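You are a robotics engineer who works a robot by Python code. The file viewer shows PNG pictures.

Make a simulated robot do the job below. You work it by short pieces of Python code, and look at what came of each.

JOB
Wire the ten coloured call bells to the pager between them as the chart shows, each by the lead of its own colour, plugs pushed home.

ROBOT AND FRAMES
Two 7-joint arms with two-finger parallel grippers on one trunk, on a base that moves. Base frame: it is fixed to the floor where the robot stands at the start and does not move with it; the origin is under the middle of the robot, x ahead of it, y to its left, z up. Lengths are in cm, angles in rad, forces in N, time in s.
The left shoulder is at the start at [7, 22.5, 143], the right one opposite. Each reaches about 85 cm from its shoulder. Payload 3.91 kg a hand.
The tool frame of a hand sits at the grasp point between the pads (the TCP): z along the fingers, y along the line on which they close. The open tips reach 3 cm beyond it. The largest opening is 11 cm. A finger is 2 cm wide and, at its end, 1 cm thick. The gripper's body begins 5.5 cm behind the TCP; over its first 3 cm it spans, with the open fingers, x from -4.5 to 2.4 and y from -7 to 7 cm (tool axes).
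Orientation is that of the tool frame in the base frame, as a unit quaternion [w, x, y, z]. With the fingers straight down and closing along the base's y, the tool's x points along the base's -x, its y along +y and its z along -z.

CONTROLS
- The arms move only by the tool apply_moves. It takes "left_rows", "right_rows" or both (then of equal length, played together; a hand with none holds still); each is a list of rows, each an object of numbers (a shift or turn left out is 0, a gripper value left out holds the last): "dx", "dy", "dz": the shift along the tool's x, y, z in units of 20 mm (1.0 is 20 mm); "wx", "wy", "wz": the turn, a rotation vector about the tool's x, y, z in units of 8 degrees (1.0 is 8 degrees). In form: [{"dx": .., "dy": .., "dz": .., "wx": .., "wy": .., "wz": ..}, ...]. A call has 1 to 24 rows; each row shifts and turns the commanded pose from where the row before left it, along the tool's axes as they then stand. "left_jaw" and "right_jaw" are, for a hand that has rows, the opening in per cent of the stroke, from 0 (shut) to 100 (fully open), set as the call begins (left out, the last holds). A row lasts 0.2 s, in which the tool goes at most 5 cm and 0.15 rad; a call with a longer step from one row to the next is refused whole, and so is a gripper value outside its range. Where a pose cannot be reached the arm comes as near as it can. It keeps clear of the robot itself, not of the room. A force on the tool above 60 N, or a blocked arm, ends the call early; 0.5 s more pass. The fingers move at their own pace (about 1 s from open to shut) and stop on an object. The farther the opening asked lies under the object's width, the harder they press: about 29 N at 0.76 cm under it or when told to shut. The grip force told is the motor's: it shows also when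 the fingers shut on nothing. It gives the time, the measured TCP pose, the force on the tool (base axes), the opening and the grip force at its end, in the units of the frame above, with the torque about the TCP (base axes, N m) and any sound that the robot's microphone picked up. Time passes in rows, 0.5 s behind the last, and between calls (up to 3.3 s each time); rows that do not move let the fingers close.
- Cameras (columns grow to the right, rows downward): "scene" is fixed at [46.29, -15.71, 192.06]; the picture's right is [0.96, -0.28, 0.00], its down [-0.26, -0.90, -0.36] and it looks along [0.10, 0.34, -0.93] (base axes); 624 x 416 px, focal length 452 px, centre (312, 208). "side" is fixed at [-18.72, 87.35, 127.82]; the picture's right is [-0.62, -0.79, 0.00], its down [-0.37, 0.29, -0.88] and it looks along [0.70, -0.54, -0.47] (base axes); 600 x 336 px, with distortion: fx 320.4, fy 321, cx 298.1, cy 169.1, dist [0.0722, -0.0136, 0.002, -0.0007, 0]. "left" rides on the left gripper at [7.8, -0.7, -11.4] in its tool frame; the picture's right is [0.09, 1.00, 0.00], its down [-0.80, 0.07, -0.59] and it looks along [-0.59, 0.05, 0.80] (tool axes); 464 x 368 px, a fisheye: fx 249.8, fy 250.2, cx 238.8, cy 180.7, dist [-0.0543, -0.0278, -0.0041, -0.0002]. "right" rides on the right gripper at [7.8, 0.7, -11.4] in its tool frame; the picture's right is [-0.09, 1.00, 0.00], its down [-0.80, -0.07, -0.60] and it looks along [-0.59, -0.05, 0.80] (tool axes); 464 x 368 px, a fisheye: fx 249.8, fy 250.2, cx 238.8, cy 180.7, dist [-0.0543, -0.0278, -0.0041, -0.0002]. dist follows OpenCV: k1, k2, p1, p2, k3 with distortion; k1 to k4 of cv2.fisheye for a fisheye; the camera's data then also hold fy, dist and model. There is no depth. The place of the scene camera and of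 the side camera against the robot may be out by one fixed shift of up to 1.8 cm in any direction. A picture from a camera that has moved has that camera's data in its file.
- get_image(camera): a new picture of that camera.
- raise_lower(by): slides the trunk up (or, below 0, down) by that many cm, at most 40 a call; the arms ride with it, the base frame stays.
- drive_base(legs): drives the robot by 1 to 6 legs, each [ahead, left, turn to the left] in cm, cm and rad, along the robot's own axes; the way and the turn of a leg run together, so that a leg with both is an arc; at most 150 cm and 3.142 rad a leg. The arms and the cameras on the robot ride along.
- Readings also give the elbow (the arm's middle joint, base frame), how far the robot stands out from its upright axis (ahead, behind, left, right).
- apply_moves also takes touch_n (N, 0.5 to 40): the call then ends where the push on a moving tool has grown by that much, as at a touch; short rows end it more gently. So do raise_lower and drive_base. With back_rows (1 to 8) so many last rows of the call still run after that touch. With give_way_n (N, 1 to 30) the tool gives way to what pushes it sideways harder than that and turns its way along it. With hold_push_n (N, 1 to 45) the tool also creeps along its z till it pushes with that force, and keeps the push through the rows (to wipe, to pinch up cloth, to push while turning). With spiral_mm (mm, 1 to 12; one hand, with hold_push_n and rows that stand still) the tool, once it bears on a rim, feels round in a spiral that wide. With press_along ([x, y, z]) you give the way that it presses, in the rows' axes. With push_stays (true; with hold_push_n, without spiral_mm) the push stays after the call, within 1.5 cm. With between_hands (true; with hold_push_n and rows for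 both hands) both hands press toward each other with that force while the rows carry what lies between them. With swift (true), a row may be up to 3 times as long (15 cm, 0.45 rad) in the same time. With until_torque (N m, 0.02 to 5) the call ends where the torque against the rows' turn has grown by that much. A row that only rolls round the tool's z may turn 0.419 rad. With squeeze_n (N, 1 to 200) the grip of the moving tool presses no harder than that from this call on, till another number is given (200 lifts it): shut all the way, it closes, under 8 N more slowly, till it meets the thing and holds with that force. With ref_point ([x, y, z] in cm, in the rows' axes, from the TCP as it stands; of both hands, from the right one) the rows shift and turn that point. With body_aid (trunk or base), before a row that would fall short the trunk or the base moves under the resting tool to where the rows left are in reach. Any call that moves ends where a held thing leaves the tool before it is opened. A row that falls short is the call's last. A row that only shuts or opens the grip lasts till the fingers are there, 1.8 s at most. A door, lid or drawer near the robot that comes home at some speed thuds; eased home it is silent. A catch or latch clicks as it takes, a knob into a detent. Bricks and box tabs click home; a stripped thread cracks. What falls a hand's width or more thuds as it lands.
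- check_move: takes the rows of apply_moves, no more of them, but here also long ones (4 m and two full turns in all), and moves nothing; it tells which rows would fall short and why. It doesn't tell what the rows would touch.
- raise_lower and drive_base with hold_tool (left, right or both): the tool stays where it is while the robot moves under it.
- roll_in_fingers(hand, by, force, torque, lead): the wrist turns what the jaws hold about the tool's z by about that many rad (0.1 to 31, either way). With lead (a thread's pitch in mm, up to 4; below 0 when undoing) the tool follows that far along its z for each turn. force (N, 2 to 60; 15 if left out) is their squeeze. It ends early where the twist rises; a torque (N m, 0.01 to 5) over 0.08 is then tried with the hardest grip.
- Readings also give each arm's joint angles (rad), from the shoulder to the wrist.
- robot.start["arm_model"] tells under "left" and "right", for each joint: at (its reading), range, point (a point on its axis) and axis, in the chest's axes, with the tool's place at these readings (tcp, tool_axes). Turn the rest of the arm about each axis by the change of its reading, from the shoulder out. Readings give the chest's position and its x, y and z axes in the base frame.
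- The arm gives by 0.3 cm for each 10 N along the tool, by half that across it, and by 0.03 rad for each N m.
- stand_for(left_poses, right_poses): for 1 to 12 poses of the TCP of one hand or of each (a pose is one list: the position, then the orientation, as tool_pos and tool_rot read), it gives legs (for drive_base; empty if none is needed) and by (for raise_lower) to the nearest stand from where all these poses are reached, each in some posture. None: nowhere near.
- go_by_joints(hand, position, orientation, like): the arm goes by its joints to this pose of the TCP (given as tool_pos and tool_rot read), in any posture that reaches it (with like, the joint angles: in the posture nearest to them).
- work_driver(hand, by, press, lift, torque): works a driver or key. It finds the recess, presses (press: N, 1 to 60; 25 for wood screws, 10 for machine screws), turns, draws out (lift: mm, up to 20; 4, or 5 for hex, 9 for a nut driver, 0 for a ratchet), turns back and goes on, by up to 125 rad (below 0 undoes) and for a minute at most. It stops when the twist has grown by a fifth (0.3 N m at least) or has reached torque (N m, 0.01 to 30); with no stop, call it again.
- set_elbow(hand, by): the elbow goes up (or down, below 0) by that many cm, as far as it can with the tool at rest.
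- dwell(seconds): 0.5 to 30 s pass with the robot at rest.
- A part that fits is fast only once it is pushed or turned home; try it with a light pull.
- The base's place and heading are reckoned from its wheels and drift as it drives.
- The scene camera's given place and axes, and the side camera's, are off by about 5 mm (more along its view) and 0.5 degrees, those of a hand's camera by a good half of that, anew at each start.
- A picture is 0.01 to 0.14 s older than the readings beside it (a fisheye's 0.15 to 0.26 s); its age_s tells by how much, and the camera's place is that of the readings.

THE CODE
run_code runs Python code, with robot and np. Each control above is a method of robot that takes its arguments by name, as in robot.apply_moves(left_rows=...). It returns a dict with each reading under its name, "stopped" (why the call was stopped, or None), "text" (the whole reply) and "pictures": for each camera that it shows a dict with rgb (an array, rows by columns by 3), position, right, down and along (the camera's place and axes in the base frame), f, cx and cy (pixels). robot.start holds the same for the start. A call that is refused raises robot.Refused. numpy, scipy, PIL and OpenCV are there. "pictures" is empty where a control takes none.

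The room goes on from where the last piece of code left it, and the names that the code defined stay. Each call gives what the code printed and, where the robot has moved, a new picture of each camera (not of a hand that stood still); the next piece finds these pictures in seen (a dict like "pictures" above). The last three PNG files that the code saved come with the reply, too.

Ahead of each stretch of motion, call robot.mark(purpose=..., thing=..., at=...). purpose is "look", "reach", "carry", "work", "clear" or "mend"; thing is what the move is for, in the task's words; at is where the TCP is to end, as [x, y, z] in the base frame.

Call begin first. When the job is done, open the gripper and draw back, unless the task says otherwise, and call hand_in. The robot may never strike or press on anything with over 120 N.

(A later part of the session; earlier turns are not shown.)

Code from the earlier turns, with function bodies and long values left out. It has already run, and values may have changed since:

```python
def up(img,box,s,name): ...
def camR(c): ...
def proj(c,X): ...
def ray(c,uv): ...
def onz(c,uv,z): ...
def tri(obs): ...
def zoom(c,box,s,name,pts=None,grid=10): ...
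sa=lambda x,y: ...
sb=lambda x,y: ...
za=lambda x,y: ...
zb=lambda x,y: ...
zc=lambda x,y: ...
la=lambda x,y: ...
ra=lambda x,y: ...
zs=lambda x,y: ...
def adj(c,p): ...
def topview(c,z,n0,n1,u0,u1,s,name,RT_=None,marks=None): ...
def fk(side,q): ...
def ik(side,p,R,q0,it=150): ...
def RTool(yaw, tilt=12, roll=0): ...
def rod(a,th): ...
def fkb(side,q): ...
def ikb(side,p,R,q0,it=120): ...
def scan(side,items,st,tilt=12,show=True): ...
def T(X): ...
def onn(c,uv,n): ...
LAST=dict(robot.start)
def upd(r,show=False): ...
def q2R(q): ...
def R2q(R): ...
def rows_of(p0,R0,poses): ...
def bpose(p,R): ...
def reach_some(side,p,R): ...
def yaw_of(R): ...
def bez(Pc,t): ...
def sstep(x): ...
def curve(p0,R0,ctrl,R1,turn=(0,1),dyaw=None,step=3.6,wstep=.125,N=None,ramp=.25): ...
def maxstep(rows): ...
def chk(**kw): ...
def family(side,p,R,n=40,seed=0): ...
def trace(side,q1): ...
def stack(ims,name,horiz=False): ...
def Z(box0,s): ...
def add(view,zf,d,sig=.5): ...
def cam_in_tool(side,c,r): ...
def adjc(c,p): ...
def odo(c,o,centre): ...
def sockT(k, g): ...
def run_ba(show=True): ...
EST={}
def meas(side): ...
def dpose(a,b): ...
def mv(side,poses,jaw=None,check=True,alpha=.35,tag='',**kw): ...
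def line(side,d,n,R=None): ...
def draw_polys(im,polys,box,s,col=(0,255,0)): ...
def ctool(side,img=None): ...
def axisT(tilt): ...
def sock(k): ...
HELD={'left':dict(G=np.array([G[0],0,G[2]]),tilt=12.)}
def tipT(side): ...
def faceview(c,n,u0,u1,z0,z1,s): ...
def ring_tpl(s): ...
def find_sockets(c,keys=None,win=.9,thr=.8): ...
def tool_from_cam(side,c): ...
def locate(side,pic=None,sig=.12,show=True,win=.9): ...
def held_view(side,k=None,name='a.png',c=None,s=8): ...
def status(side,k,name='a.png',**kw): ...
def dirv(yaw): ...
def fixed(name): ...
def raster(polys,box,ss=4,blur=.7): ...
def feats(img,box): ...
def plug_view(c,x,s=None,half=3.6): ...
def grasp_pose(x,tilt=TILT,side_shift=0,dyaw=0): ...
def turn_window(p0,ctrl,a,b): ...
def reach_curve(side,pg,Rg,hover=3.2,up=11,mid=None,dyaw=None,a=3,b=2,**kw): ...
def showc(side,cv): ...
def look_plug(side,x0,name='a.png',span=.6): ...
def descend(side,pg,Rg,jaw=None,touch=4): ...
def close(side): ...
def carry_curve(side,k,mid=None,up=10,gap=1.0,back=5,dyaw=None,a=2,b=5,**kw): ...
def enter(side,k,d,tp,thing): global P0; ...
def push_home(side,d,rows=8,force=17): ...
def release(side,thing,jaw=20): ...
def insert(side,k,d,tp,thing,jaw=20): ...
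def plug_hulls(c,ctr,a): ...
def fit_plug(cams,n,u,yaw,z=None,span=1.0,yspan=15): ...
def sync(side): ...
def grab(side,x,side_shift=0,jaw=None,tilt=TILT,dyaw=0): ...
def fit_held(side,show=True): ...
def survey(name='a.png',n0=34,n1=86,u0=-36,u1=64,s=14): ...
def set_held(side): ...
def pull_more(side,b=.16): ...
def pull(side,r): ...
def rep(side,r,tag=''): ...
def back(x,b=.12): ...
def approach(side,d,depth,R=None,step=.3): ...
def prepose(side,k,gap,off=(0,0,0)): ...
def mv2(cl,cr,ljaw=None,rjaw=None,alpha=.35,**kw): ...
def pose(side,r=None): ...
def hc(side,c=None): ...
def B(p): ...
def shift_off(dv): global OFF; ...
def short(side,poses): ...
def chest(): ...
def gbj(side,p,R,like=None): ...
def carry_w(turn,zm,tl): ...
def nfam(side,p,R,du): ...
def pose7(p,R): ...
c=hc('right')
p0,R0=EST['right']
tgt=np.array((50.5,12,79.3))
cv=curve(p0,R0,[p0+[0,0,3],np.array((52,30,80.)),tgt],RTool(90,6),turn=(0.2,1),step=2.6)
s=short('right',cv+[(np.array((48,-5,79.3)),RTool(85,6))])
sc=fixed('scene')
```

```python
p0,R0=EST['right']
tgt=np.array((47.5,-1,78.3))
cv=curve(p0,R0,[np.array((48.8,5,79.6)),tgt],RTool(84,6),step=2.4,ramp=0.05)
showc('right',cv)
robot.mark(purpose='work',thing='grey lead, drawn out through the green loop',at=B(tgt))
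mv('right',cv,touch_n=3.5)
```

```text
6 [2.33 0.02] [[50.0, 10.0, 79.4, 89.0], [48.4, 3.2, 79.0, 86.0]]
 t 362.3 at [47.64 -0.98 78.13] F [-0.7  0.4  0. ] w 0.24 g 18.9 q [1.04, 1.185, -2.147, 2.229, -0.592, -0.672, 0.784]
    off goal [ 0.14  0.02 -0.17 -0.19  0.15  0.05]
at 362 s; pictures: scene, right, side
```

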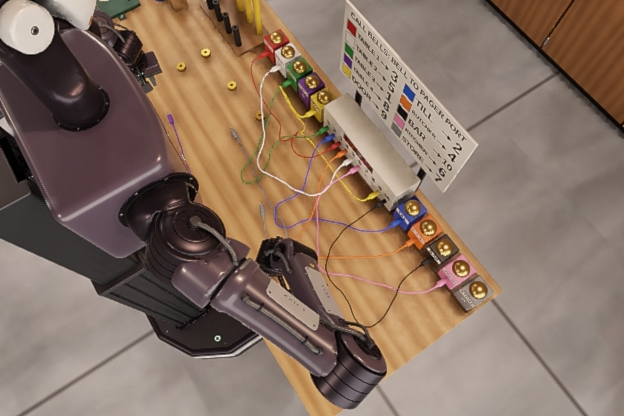

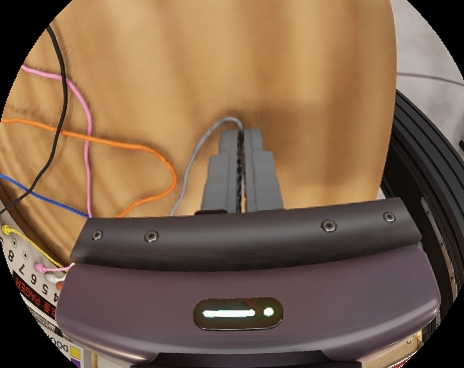

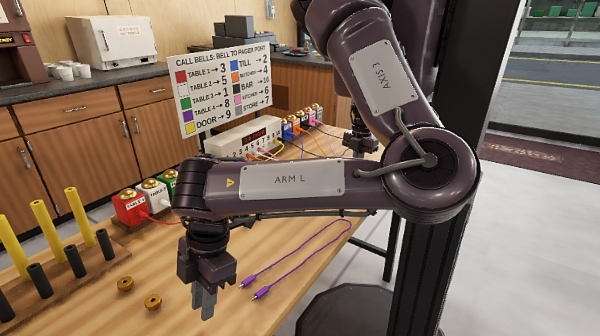

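```python
sc=fixed('scene')
topview(sc,74.2,40,82,0,56,24,'b.png')
```

```text
at 362 s; pictures: b.png
```

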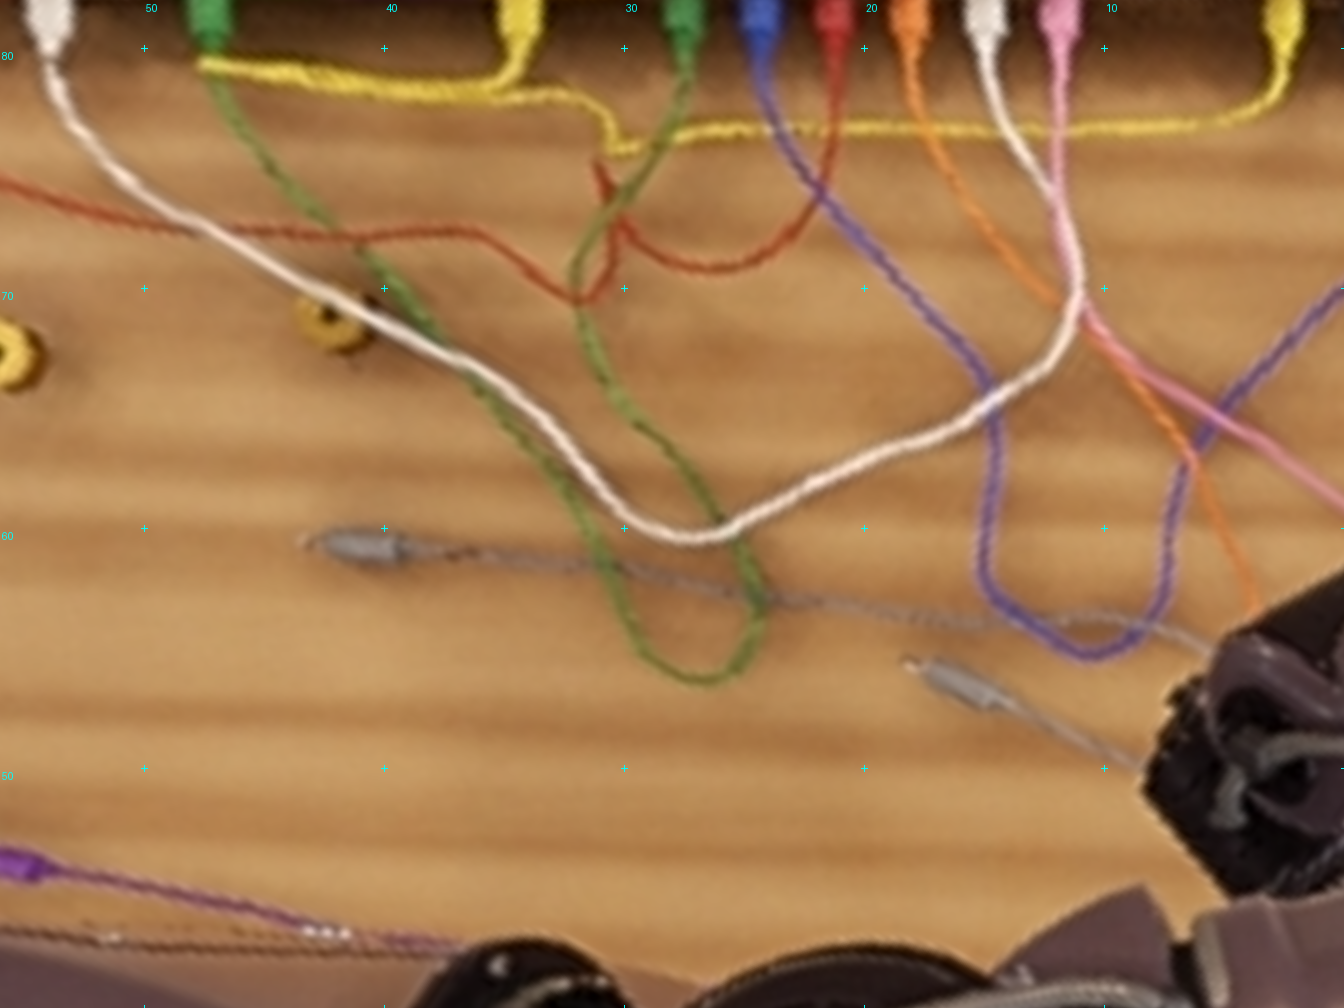

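```python
g1,s1=fit_plug([sc],53.5,16.1,64,span=1.0); g2,s2=fit_plug([sc],59.3,41,86,span=1.0); print(g1,s1,g2,s2)
p0,R0=EST['right']
for du in (0,1.5,3):
  for tl in (12,18):
    pg,Rg=grasp_pose(g2-[0,du,0],tl)
    cv=curve(p0,R0,[p0+[0,0,8],np.array((58,20,88.)),pg+[0,0,9],pg+[0,0,3.2]],Rg,step=4.5)+[(pg,Rg)]
    print(du,tl,short('right',cv)[:120])
```

```text
[53.47 15.77 66.25] 0.03 [59.21 40.5  85.57] 0.03
0 12 ok
0 18 ok
1.5 12 ok
1.5 18 ok
3 12 ok
3 18 ok
at 362 s; pictures: scene, side
```

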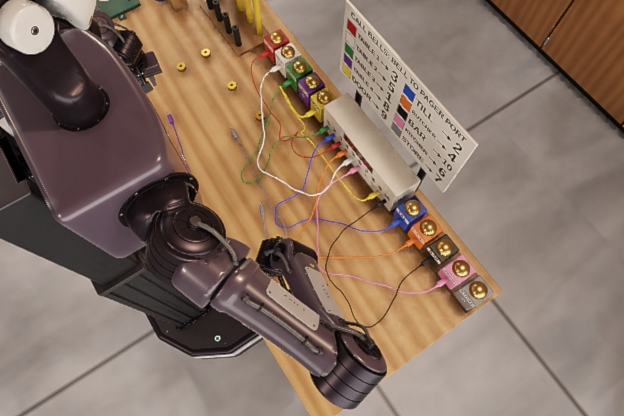

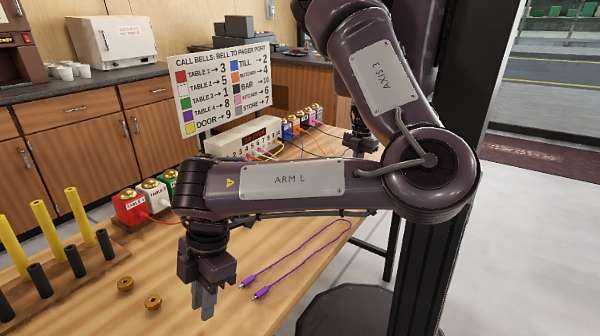

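```python
p0,R0=EST['right']
pg,Rg=grasp_pose(g1)
robot.mark(purpose='clear',thing='grey lead',at=B(p0+[0,0,3]))
mv('right',[(p0,R0),(p0,R0),(p0+[0,0,.6],R0),(p0+[0,0,2.5],R0)],jaw=20,squeeze_n=200,alpha=0,tag='let go')
p0,R0=EST['right']
cv=curve(p0,R0,[p0+[1,3,2.5],pg+[-1,-3,5.5],pg+[0,0,3.2]],Rg,step=3.6)
showc('right',cv)
robot.mark(purpose='reach',thing='first plug of the grey lead',at=B(pg))
mv('right',cv)
```

```text
let go t 363.9 at [47.49 -0.99 80.53] F [-0.5 -0.2 -0.1] w 2.27 g 0.1 
    off goal [-0.06  0.01 -0.21  0.04  0.08 -0.13]
7 [3.15 0.07] [[47.9, 0.1, 81.4, 83.0], [50.9, 8.6, 82.2, 73.0], [53.2, 15.2, 80.4, 66.0]]
 t 366.3 at [53.16 15.33 80.36] F [-0.9 -0.1 -0.2] w 2.27 g 0.0 q [1.012, 0.634, -1.888, 2.105, -0.927, -0.745, 1.635]
    off goal [-0.05  0.13  0.01  0.12  0.01  0.07]
at 366 s; pictures: scene, right, side
```

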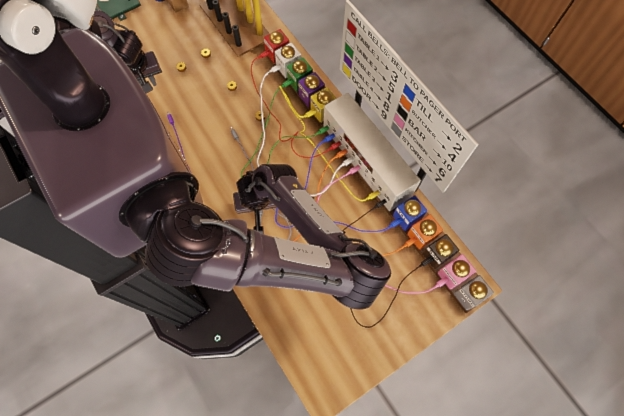

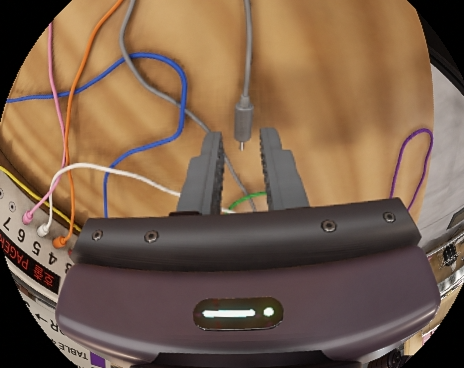

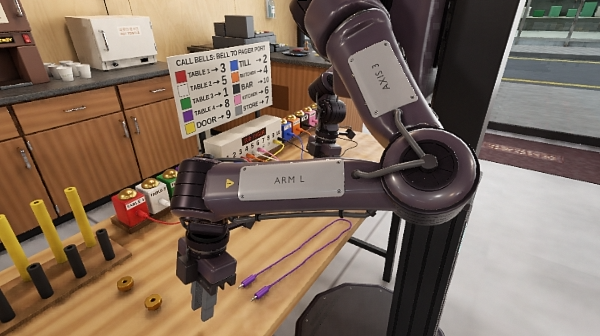

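```python
g1=look_plug('right',g1,span=1.2)
topview(fixed('scene'),74.2,40,82,0,56,24,'b.png')
```

```text
plug [53.43 16.13 58.31] 0.08 change [-0.04  0.36 -7.94] cam-EST [ 0.03 -0.05 -0.08  0.03  0.18  0.07]
at 366 s; pictures: a.png, b.png
```

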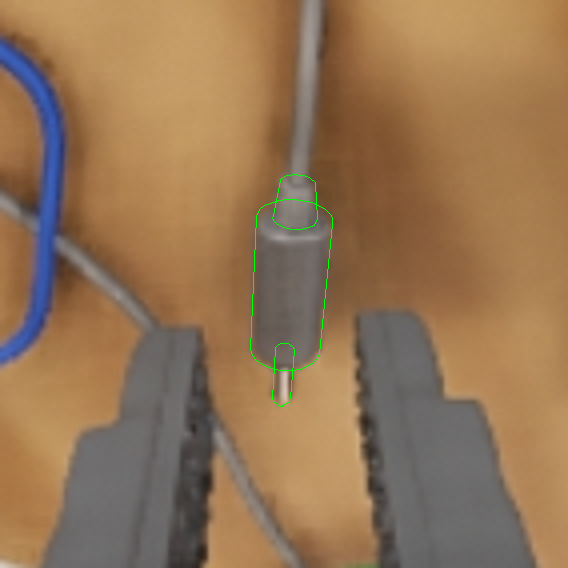

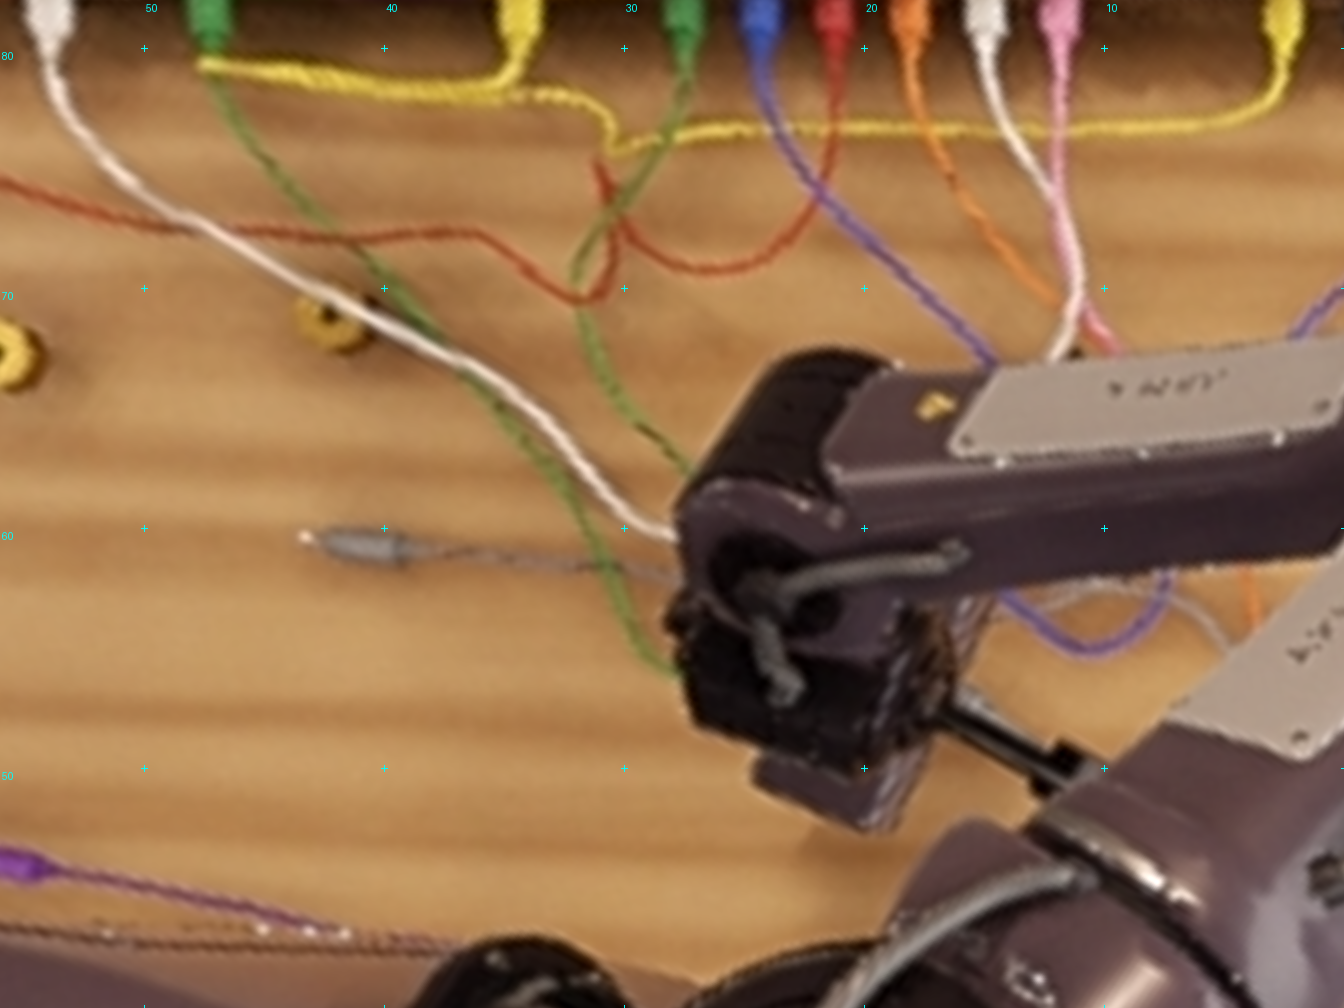

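```python
g1=look_plug('right',g1,name=None)
grab('right',back(g1,.05),jaw=17)
```

```text
plug [53.43 16.13 58.3 ] 0.07 change [ 0.    0.01 -0.01] cam-EST [ 0.03 -0.05 -0.08  0.03  0.18  0.07]
down t 368.1 at [53.02 15.52 77.18] F [ 0.9 -0.6  2. ] w 1.85 g 0.7 
    off goal [-0.06 -0.04  0.03  0.07 -0.07  0.32]
close t 368.9 at [53.03 15.51 77.18] F [ 0.5 -1.4  1.8] w 1.18 g 29.1 
    off goal [-0.03 -0.04  0.02 -0.18  0.02 -0.21]
at 369 s; pictures: scene, right, side
```

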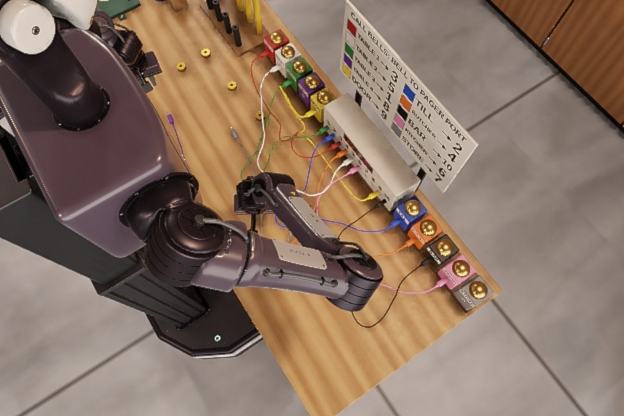

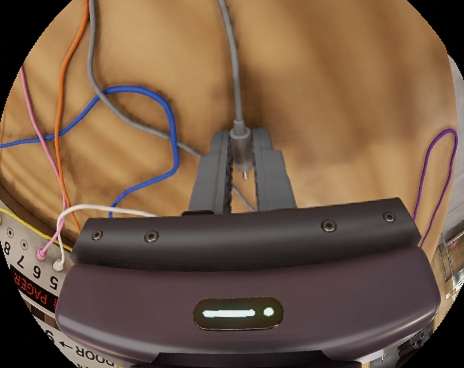

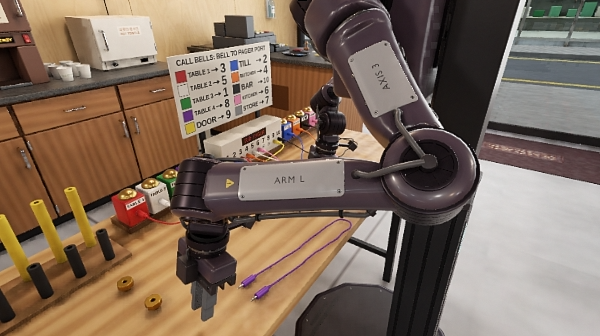

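```python
set_held('right'); print(HELD['right'])
assert 1.05<LAST['right_width']<1.3 and LAST['right_gripper_force']>25
pp,Rp=prepose('right','p7',1.0)
p0,R0=EST['right']
cv=curve(p0,R0,[p0+[0,0,7],np.array((63,8,88.)),pp+[-5,-0.7,5],pp+[-2,0,.6],pp],Rp,turn=(0.06,.65),step=3.6)
showc('right',cv); s=short('right',cv+[(pp+[3,0,0],Rp)]); print(s)
if s=='ok':
    robot.mark(purpose='carry',thing='grey plug to port 7',at=B(pp))
    mv('right',cv)
```

```text
held shift 0.06 score 0.077
{'G': array([-0.22, -0.02,  2.64]), 'tilt': 12.0}
16 [3.23 0.11] [[53.1, 15.5, 78.0, 58.0], [55.7, 13.8, 82.3, 46.0], [59.8, 11.6, 84.6, 27.0], [64.7, 9.4, 85.4, 7.0], [73.1, 7.4, 83.8, 0.0], [77.2, 7.3, 81.4, 0.0]]
ok
 t 372.6 at [77.21  7.48 81.37] F [-0.2  0.6  0.6] w 1.18 g 29.5 q [1.072, 0.602, -1.548, 1.55, -1.127, -0.553, 2.382]
    off goal [-0.03  0.17 -0.03  0.22  0.12  0.2 ]
at 373 s; pictures: scene, right, side
```

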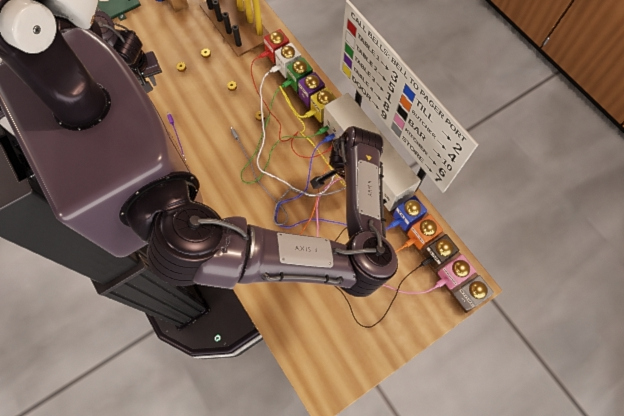

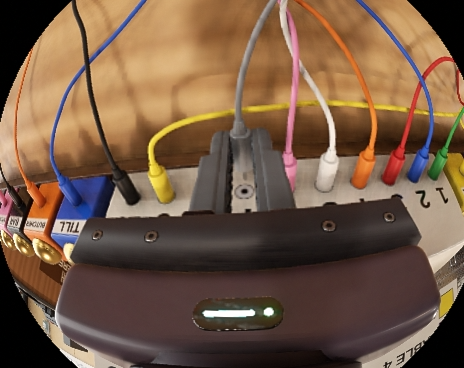

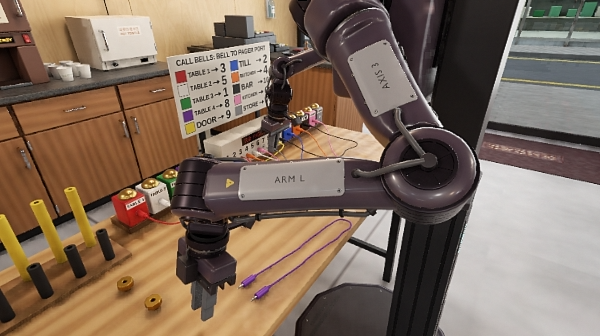

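```python
d,tp=status('right','p7',sig=.15)
```

```text
sockets ['p7'] max px 0.03 fit-reading [-0.1   0.   -0.12  0.    0.02 -0.  ] fit-EST [-0.11  0.06 -0.13  0.04  0.12 -0.05]
socket-tip [ 1.13 -0.13  0.07] pin dir [ 1.  0. -0.]
at 373 s; pictures: a.png
```

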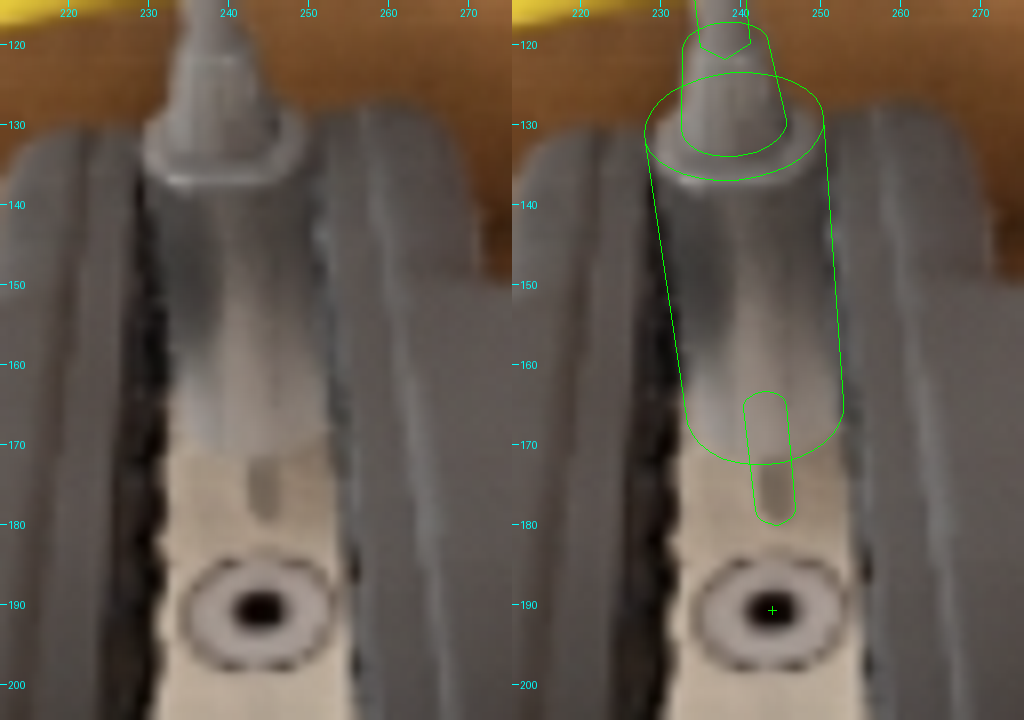

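```python
ok=insert('right','p7',d+[0,0,0.06],tp,'grey plug in port 7'); print(ok)
```

```text
enter t 374.4 at [79.1   7.39 81.44] F [-4.6  0.4  0.3] w 1.18 g 28.7 
    off goal [-0.16  0.14 -0.09  0.05  0.32  0.24]
    depth 0.74
push t 376.2 at [79.73  7.48 81.47] F [-16.9  -0.1   4.5] w 1.18 g 29.1 
    >> heard: snap
    off goal [ 0.53  0.19 -0.03  0.01  0.9   0.27]
    depth 1.37
pull t 377.8 at [79.68  7.5  81.42] F [ 4.4 -0.6  0.4] w 1.18 g 29.0 
    off goal [ 0.87  0.02 -0.05  0.02 -1.04 -0.68]
    pull 0.92 [-0.2  -0.34  0.72] moved -0.05
open t 379.6 at [79.77  7.48 81.5 ] F [-0.2  0.3  0.4] w 2.18 g 0.0 
    off goal [ 0.09 -0.02  0.08 -0.01  0.12  0.23]
True
at 380 s; pictures: scene, right, side
```

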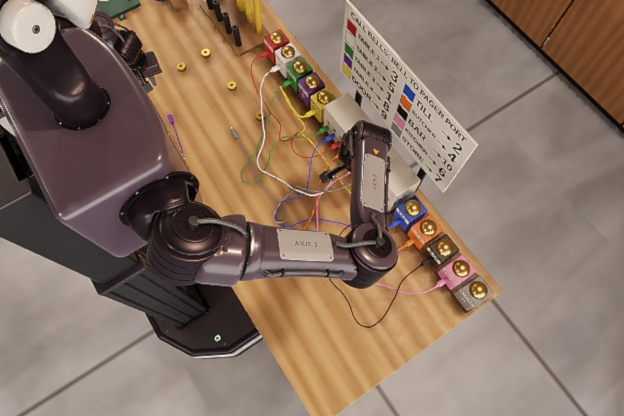

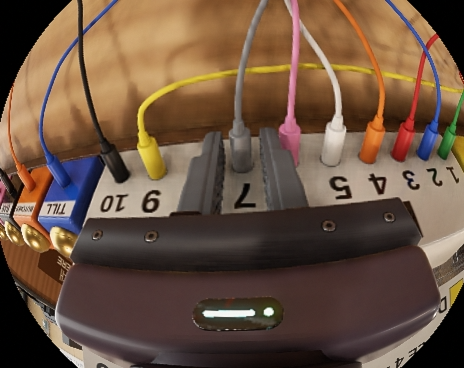

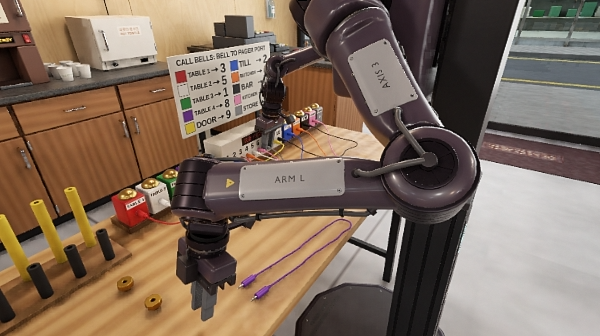

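```python
sc=fixed('scene')
g2,s2=fit_plug([sc],*g2,span=1.0); print(g2,s2)
topview(sc,74.2,40,82,0,56,24,'b.png')
pg,Rg=grasp_pose(g2)
p0,R0=EST['right']
cv=curve(p0,R0,[p0+[0,0,7],p0+[-6,2,9],np.array((62,28,89.)),pg+[0,0,8],pg+[0,0,3.2]],Rg,turn=(0.1,.92),step=4.2,wstep=.14)
showc('right',cv); print(short('right',cv+[(pg,Rg)]))
```

```text
[59.31 40.6  86.  ] 0.03
18 [3.37 0.12] [[79.7, 7.5, 82.4, 0.0], [76.0, 10.6, 87.5, 7.0], [70.4, 17.7, 88.4, 28.0], [66.3, 24.2, 87.9, 49.0], [62.6, 31.3, 86.3, 71.0], [59.6, 38.9, 82.6, 86.0]]
ok
at 380 s; pictures: scene, side, b.png
```

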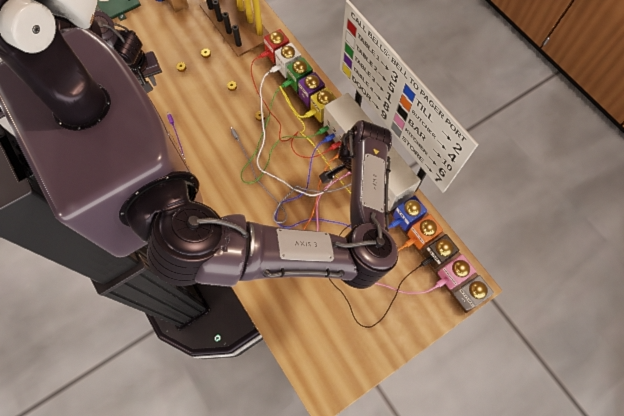

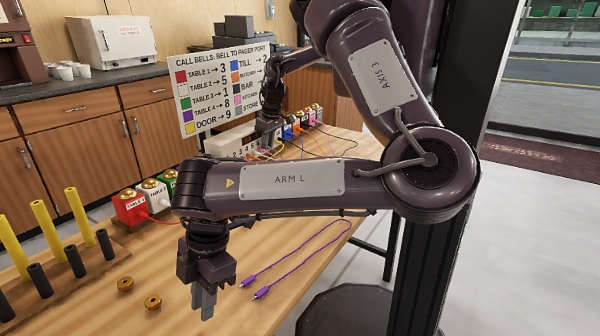

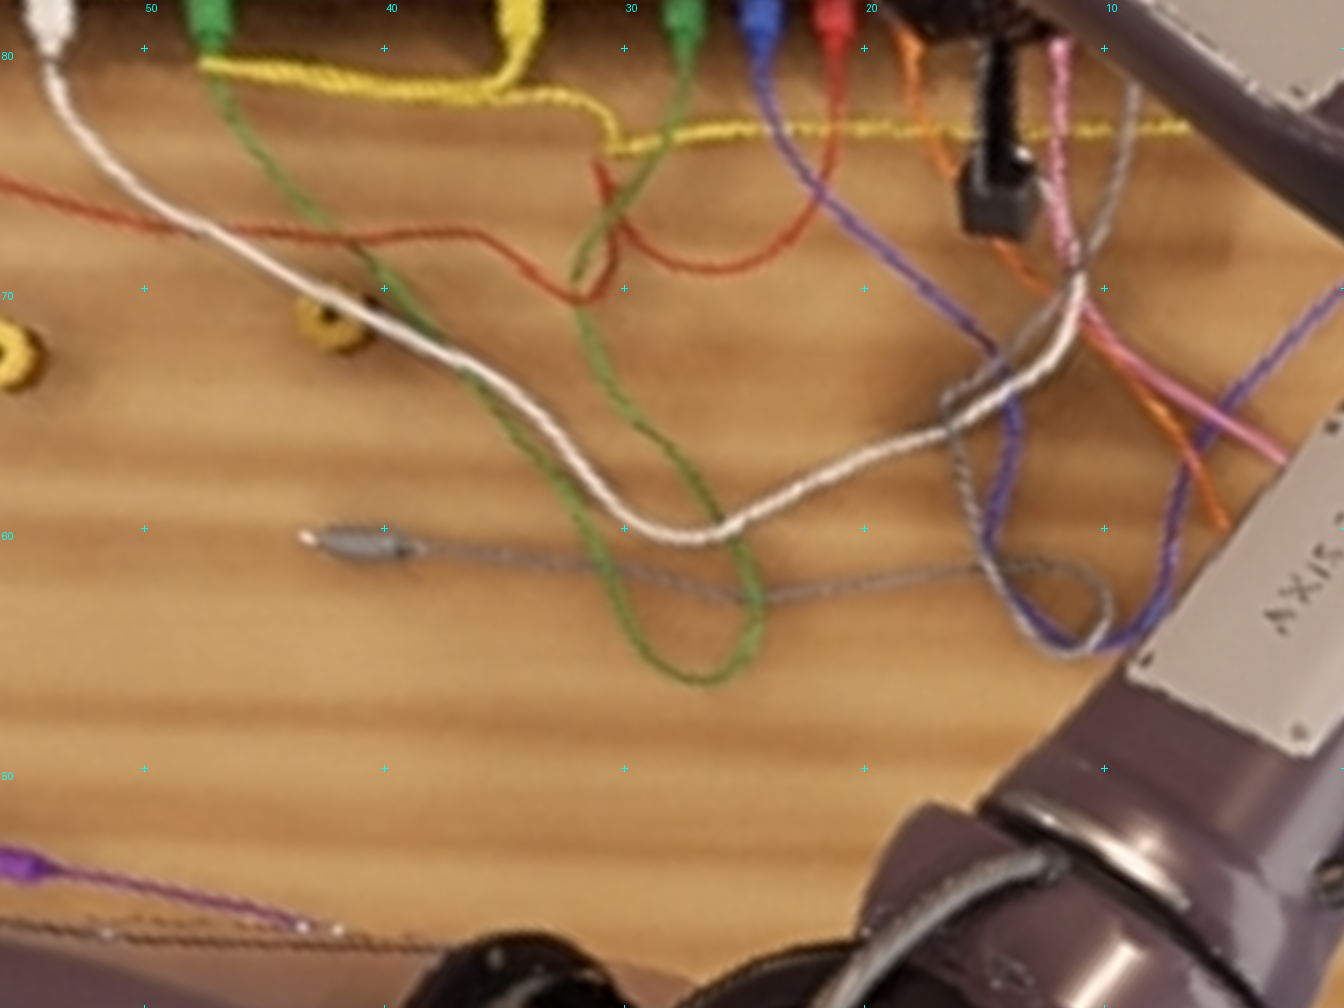

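```python
robot.mark(purpose='reach',thing='second plug of the grey lead',at=B(pg))
mv('right',cv)
```

```text
t 383.7 at [59.22 39.67 80.4 ] F [ 0.8  0.4 -0.3] w 2.18 g 0.0 q [1.136, -0.232, -1.878, 1.293, -1.035, -0.356, 1.529]
    off goal [-0.05 -0.31  0.05  0.01 -0.06 -0.03]
at 384 s; pictures: scene, right, side
```

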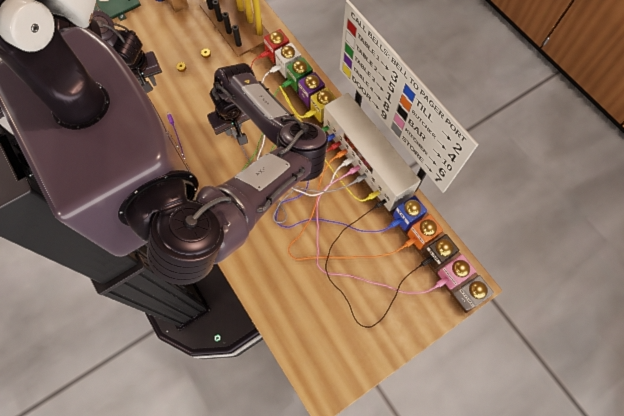

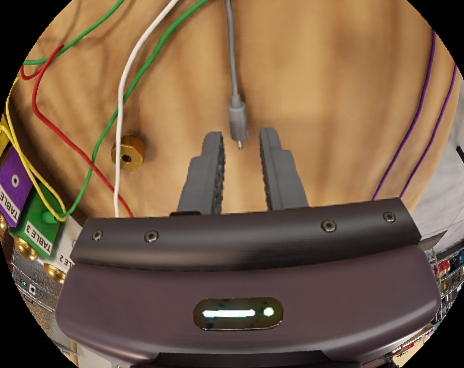

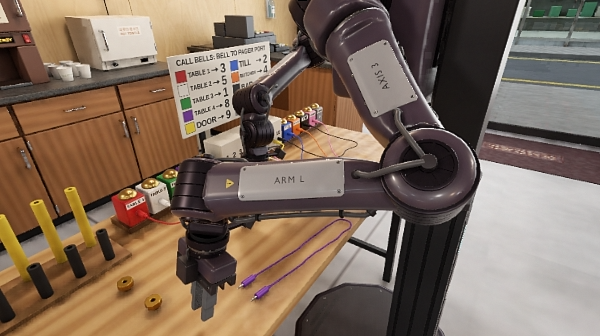

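```python
g2=look_plug('right',g2)
```

```text
plug [59.39 40.81 85.48] 0.07 change [ 0.08  0.21 -0.52] cam-EST [-0.13 -0.01  0.06  0.02 -0.06 -0.18]
at 384 s; pictures: a.png
```

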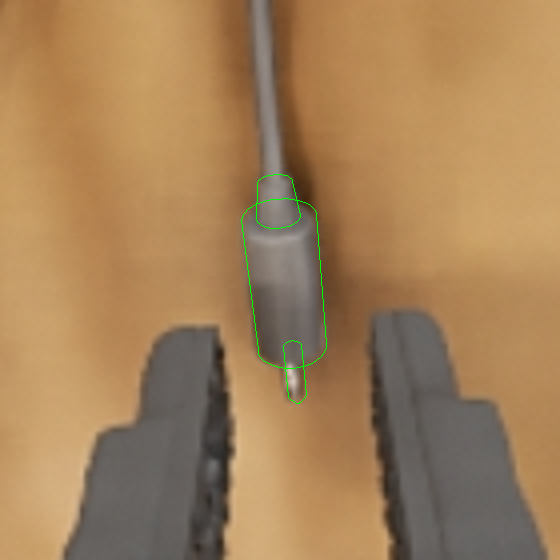

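```python
grab('right',back(g2,.05))
```

```text
down t 385.5 at [59.31 40.17 77.07] F [ 0.5 -0.9  0. ] w 2.18 g 0.0 
    off goal [-0.03  0.03 -0.08  0.07 -0.14  0.4 ]
close t 386.3 at [59.29 40.18 77.06] F [-0.3 -0.9  2.4] w 1.17 g 28.7 
    off goal [-0.04  0.03 -0.06 -0.23  0.16 -0.04]
at 386 s; pictures: scene, right, side
```

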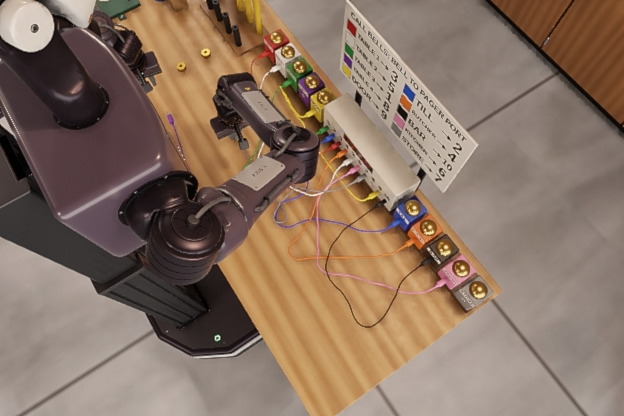

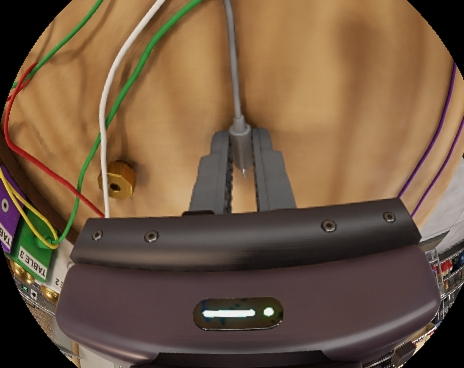

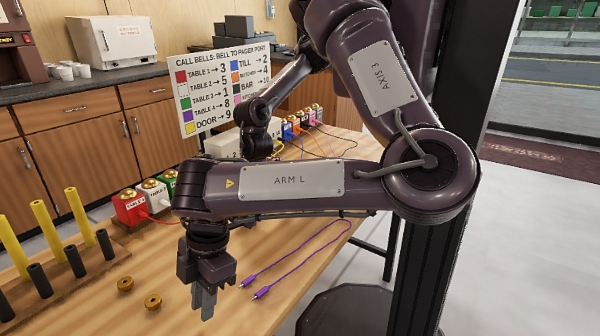

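```python
set_held('right'); print(HELD['right'])
assert 1.05<LAST['right_width']<1.3 and LAST['right_gripper_force']>25
p0,R0=EST['right']
best=None
for ctrl,turn in [([p0+[0,0,3.5],(42,42,81),(42,25,81),(48,2,83),(60,-14,85)],(0.3,1)),([p0+[0,0,3.5],(42,42,81),(45,25,81),(50,2,83),(60,-14,85)],(0.35,1)),([p0+[0,0,3.5],(44,42,80),(47,25,80),(52,2,82),(60,-14,85)],(0.4,1))]:
    cv=curve(p0,R0,[np.array(c_,float) for c_ in ctrl],RTool(-15,12),turn=turn,step=4.0,wstep=.14)
    s=short('right',cv); print(len(cv),s[:140]); showc('right',cv)
    if s=='ok' and best is None: best=cv
```

```text
held shift -0.18 score 0.073
{'G': array([ 0.02, -0.02,  2.59]), 'tilt': 12.0}
24 ok
24 [3.72 0.13] [[59.0, 40.2, 77.8, 86.0], [53.6, 39.0, 79.8, 86.0], [47.3, 30.8, 81.1, 86.0], [46.6, 19.9, 81.9, 70.0], [48.3, 10.7, 82.5, 47.0], [50.9, 2.6, 83.2, 25.0], [54.8, -5.7, 84.0, 3.0], [58.8, -12.3, 84.8, -12.0]]
24 ok
24 [3.75 0.13] [[59.0, 40.2, 77.8, 86.0], [53.3, 38.7, 80.0, 86.0], [48.1, 29.5, 81.2, 86.0], [48.3, 18.4, 82.0, 73.0], [50.1, 9.9, 82.6, 50.0], [52.4, 2.4, 83.3, 28.0], [55.4, -5.3, 84.0, 5.0], [58.9, -12.1, 84.8, -11.0]]
24 ok
24 [3.77 0.13] [[59.0, 40.2, 77.8, 86.0], [53.1, 37.8, 79.7, 86.0], [49.5, 27.5, 80.5, 86.0], [50.3, 16.5, 81.3, 75.0], [52.0, 8.5, 82.0, 53.0], [53.8, 1.7, 82.7, 30.0], [56.2, -5.2, 83.6, 7.0], [59.0, -11.9, 84.6, -11.0]]
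at 386 s; pictures: scene, side
```

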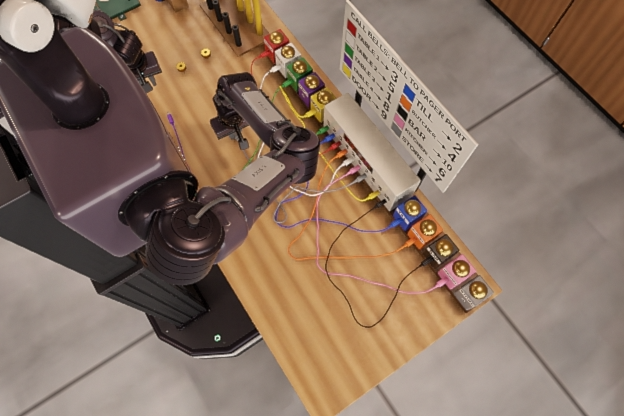

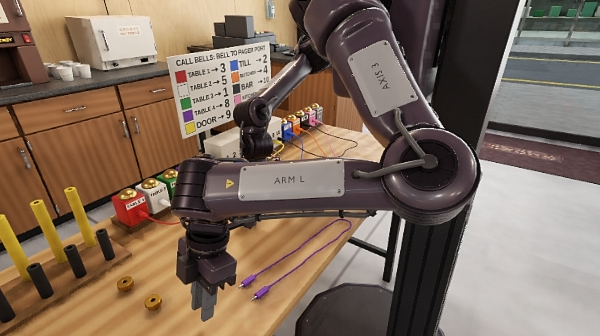

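```python
robot.mark(purpose='carry',thing='grey plug to the grey bell',at=B(best[-1][0]))
mv('right',best)
```

```text
t 392.3 at [ 59.99 -14.21  84.84] F [-0.4 -0.7  0.7] w 1.17 g 28.8 q [1.272, 1.524, -1.972, 2.183, -0.799, -0.538, 2.293]
    off goal [-0.01 -0.21 -0.16  0.08 -0.32  0.04]
at 392 s; pictures: scene, right, side
```

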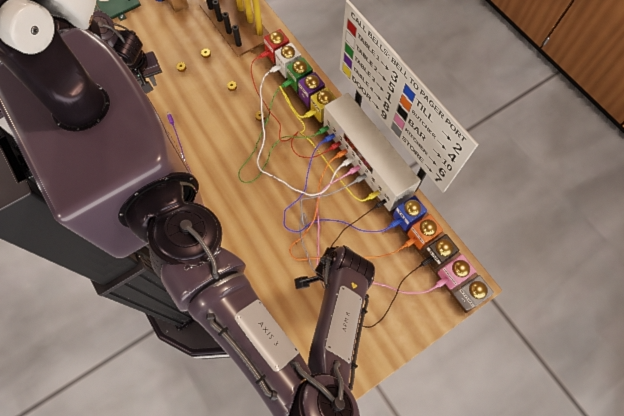

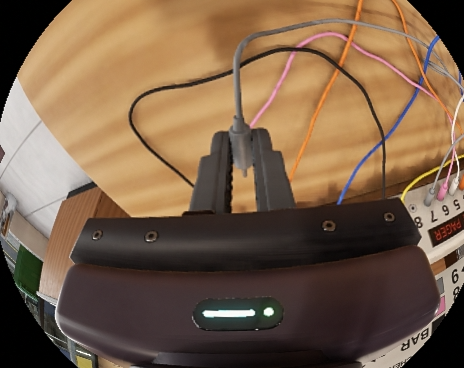

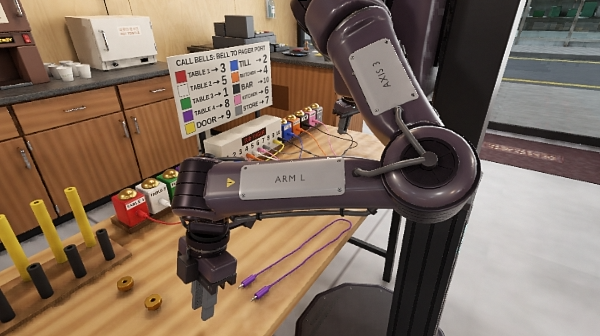

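```python
sc=fixed('scene')
topview(sc,74.2,40,82,-16,40,24,'b.png')
```

```text
at 392 s; pictures: b.png
```

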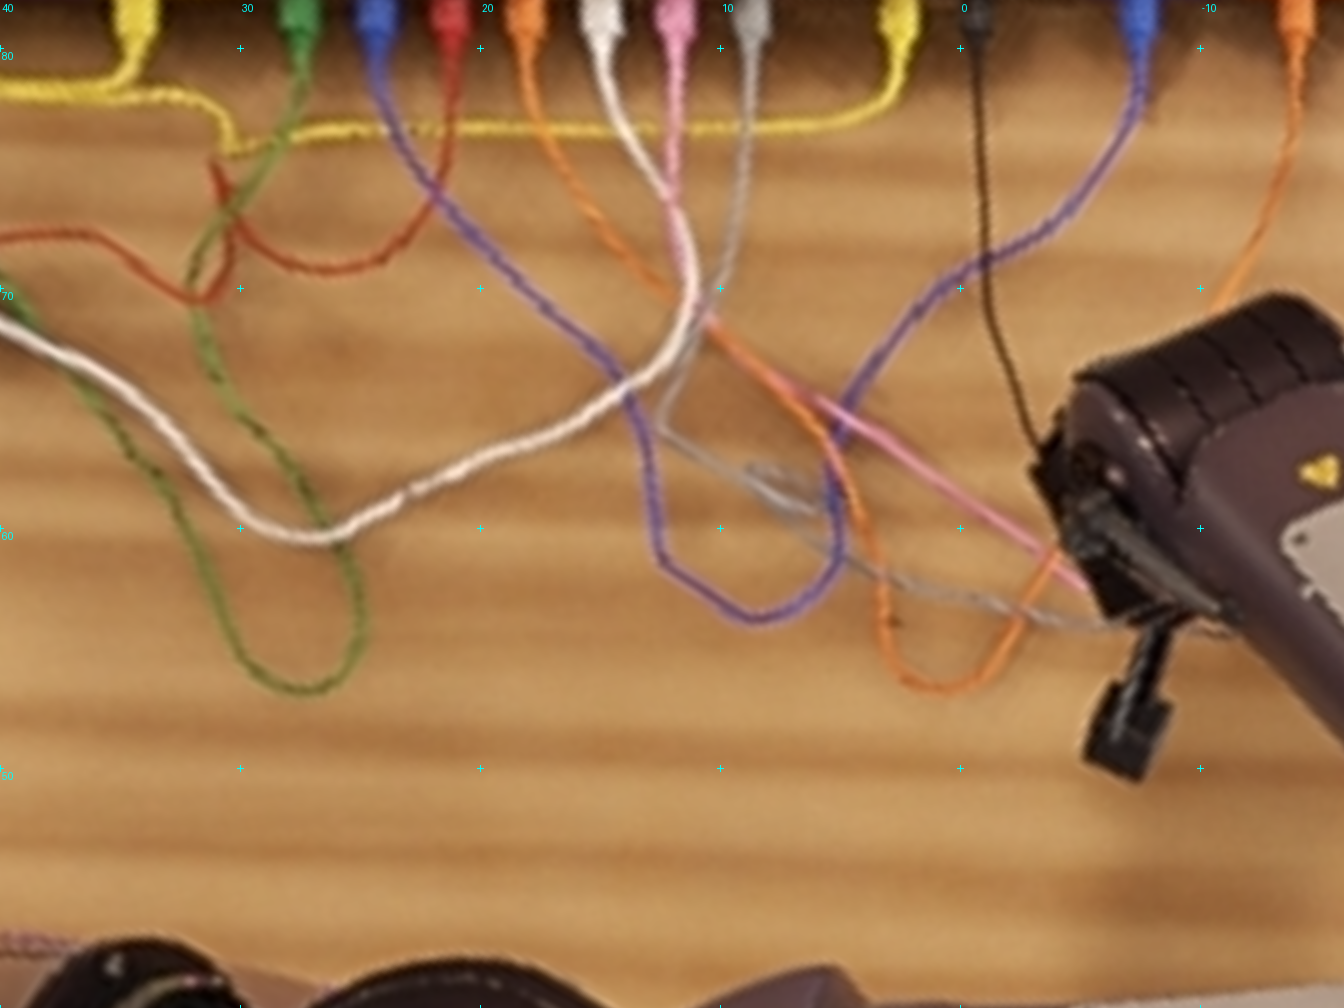

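```python
c=hc('right')
zoom(c,(340,0,464,150),7,'a.png')
cs_=fixed('side'); zoom(cs_,(240,120,370,175),10,'b.png')
```

```text
at 392 s; pictures: a.png, b.png
```

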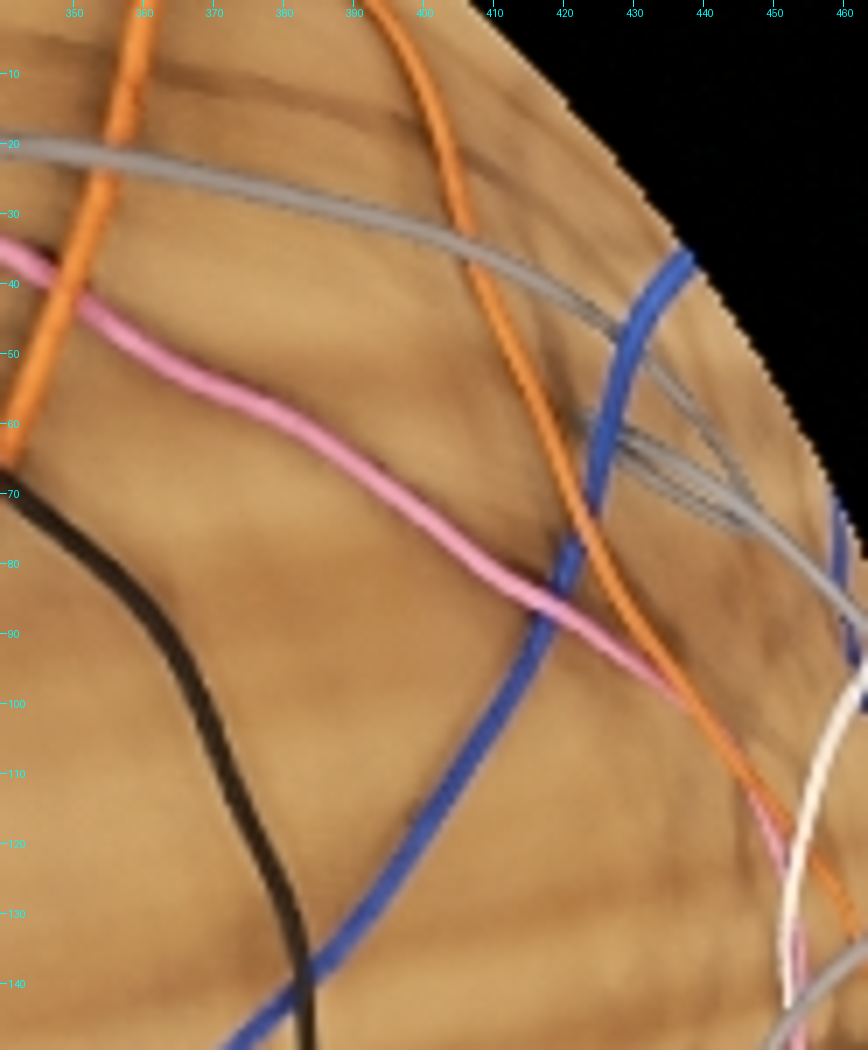

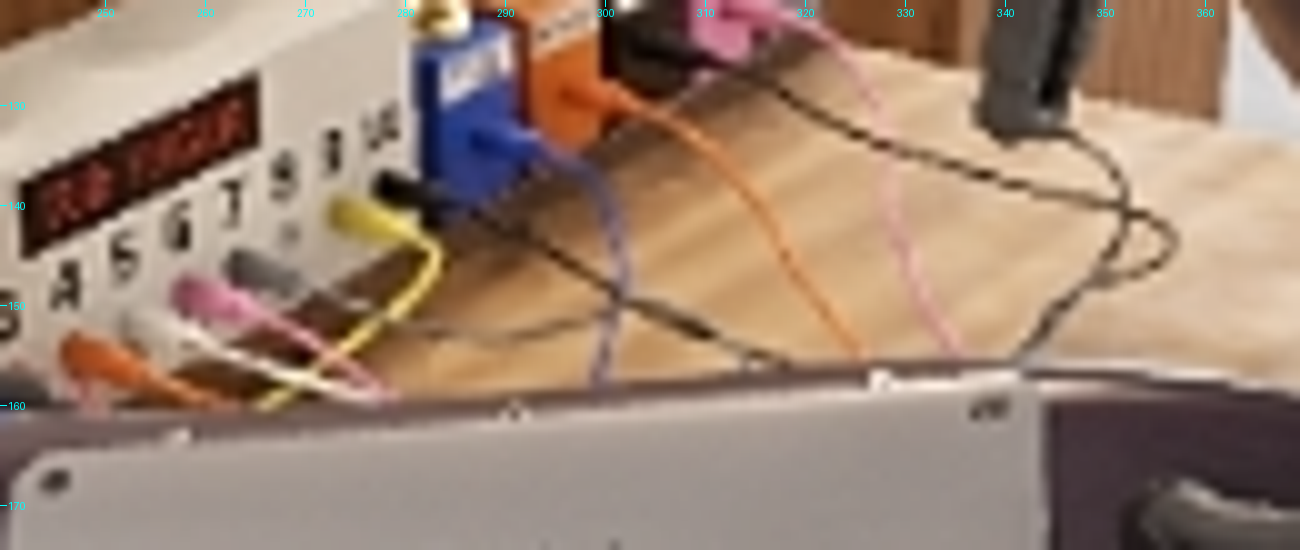

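```python
pp,Rp=prepose('right','sE',1.0)
p0,R0=EST['right']
cv=curve(p0,R0,[np.array((67,-26,85.)),pp+[-4,0,1.5],pp],Rp,turn=(0,.8),step=3.0,ramp=0.08)
showc('right',cv); s=short('right',cv+[(pp+[3,0,0],Rp)]); print(s)
if s=='ok':
    robot.mark(purpose='carry',thing='grey plug to the grey bell',at=B(pp))
    mv('right',cv,touch_n=4.0)
```

```text
10 [2.88 0.04] [[61.0, -15.8, 84.9, -14.0], [65.8, -23.0, 84.5, -8.0], [71.2, -29.6, 83.4, -1.0], [77.5, -33.4, 81.4, 0.0]]
ok
 t 403.6 at [ 77.35 -33.48  81.28] F [-0.   0.5  0.4] w 1.17 g 29.0 q [1.354, 1.166, -2.016, 1.152, -0.728, 0.152, 1.669]
    off goal [-0.12 -0.08 -0.12  0.27  0.23 -0.13]
at 404 s; pictures: scene, right, side
```

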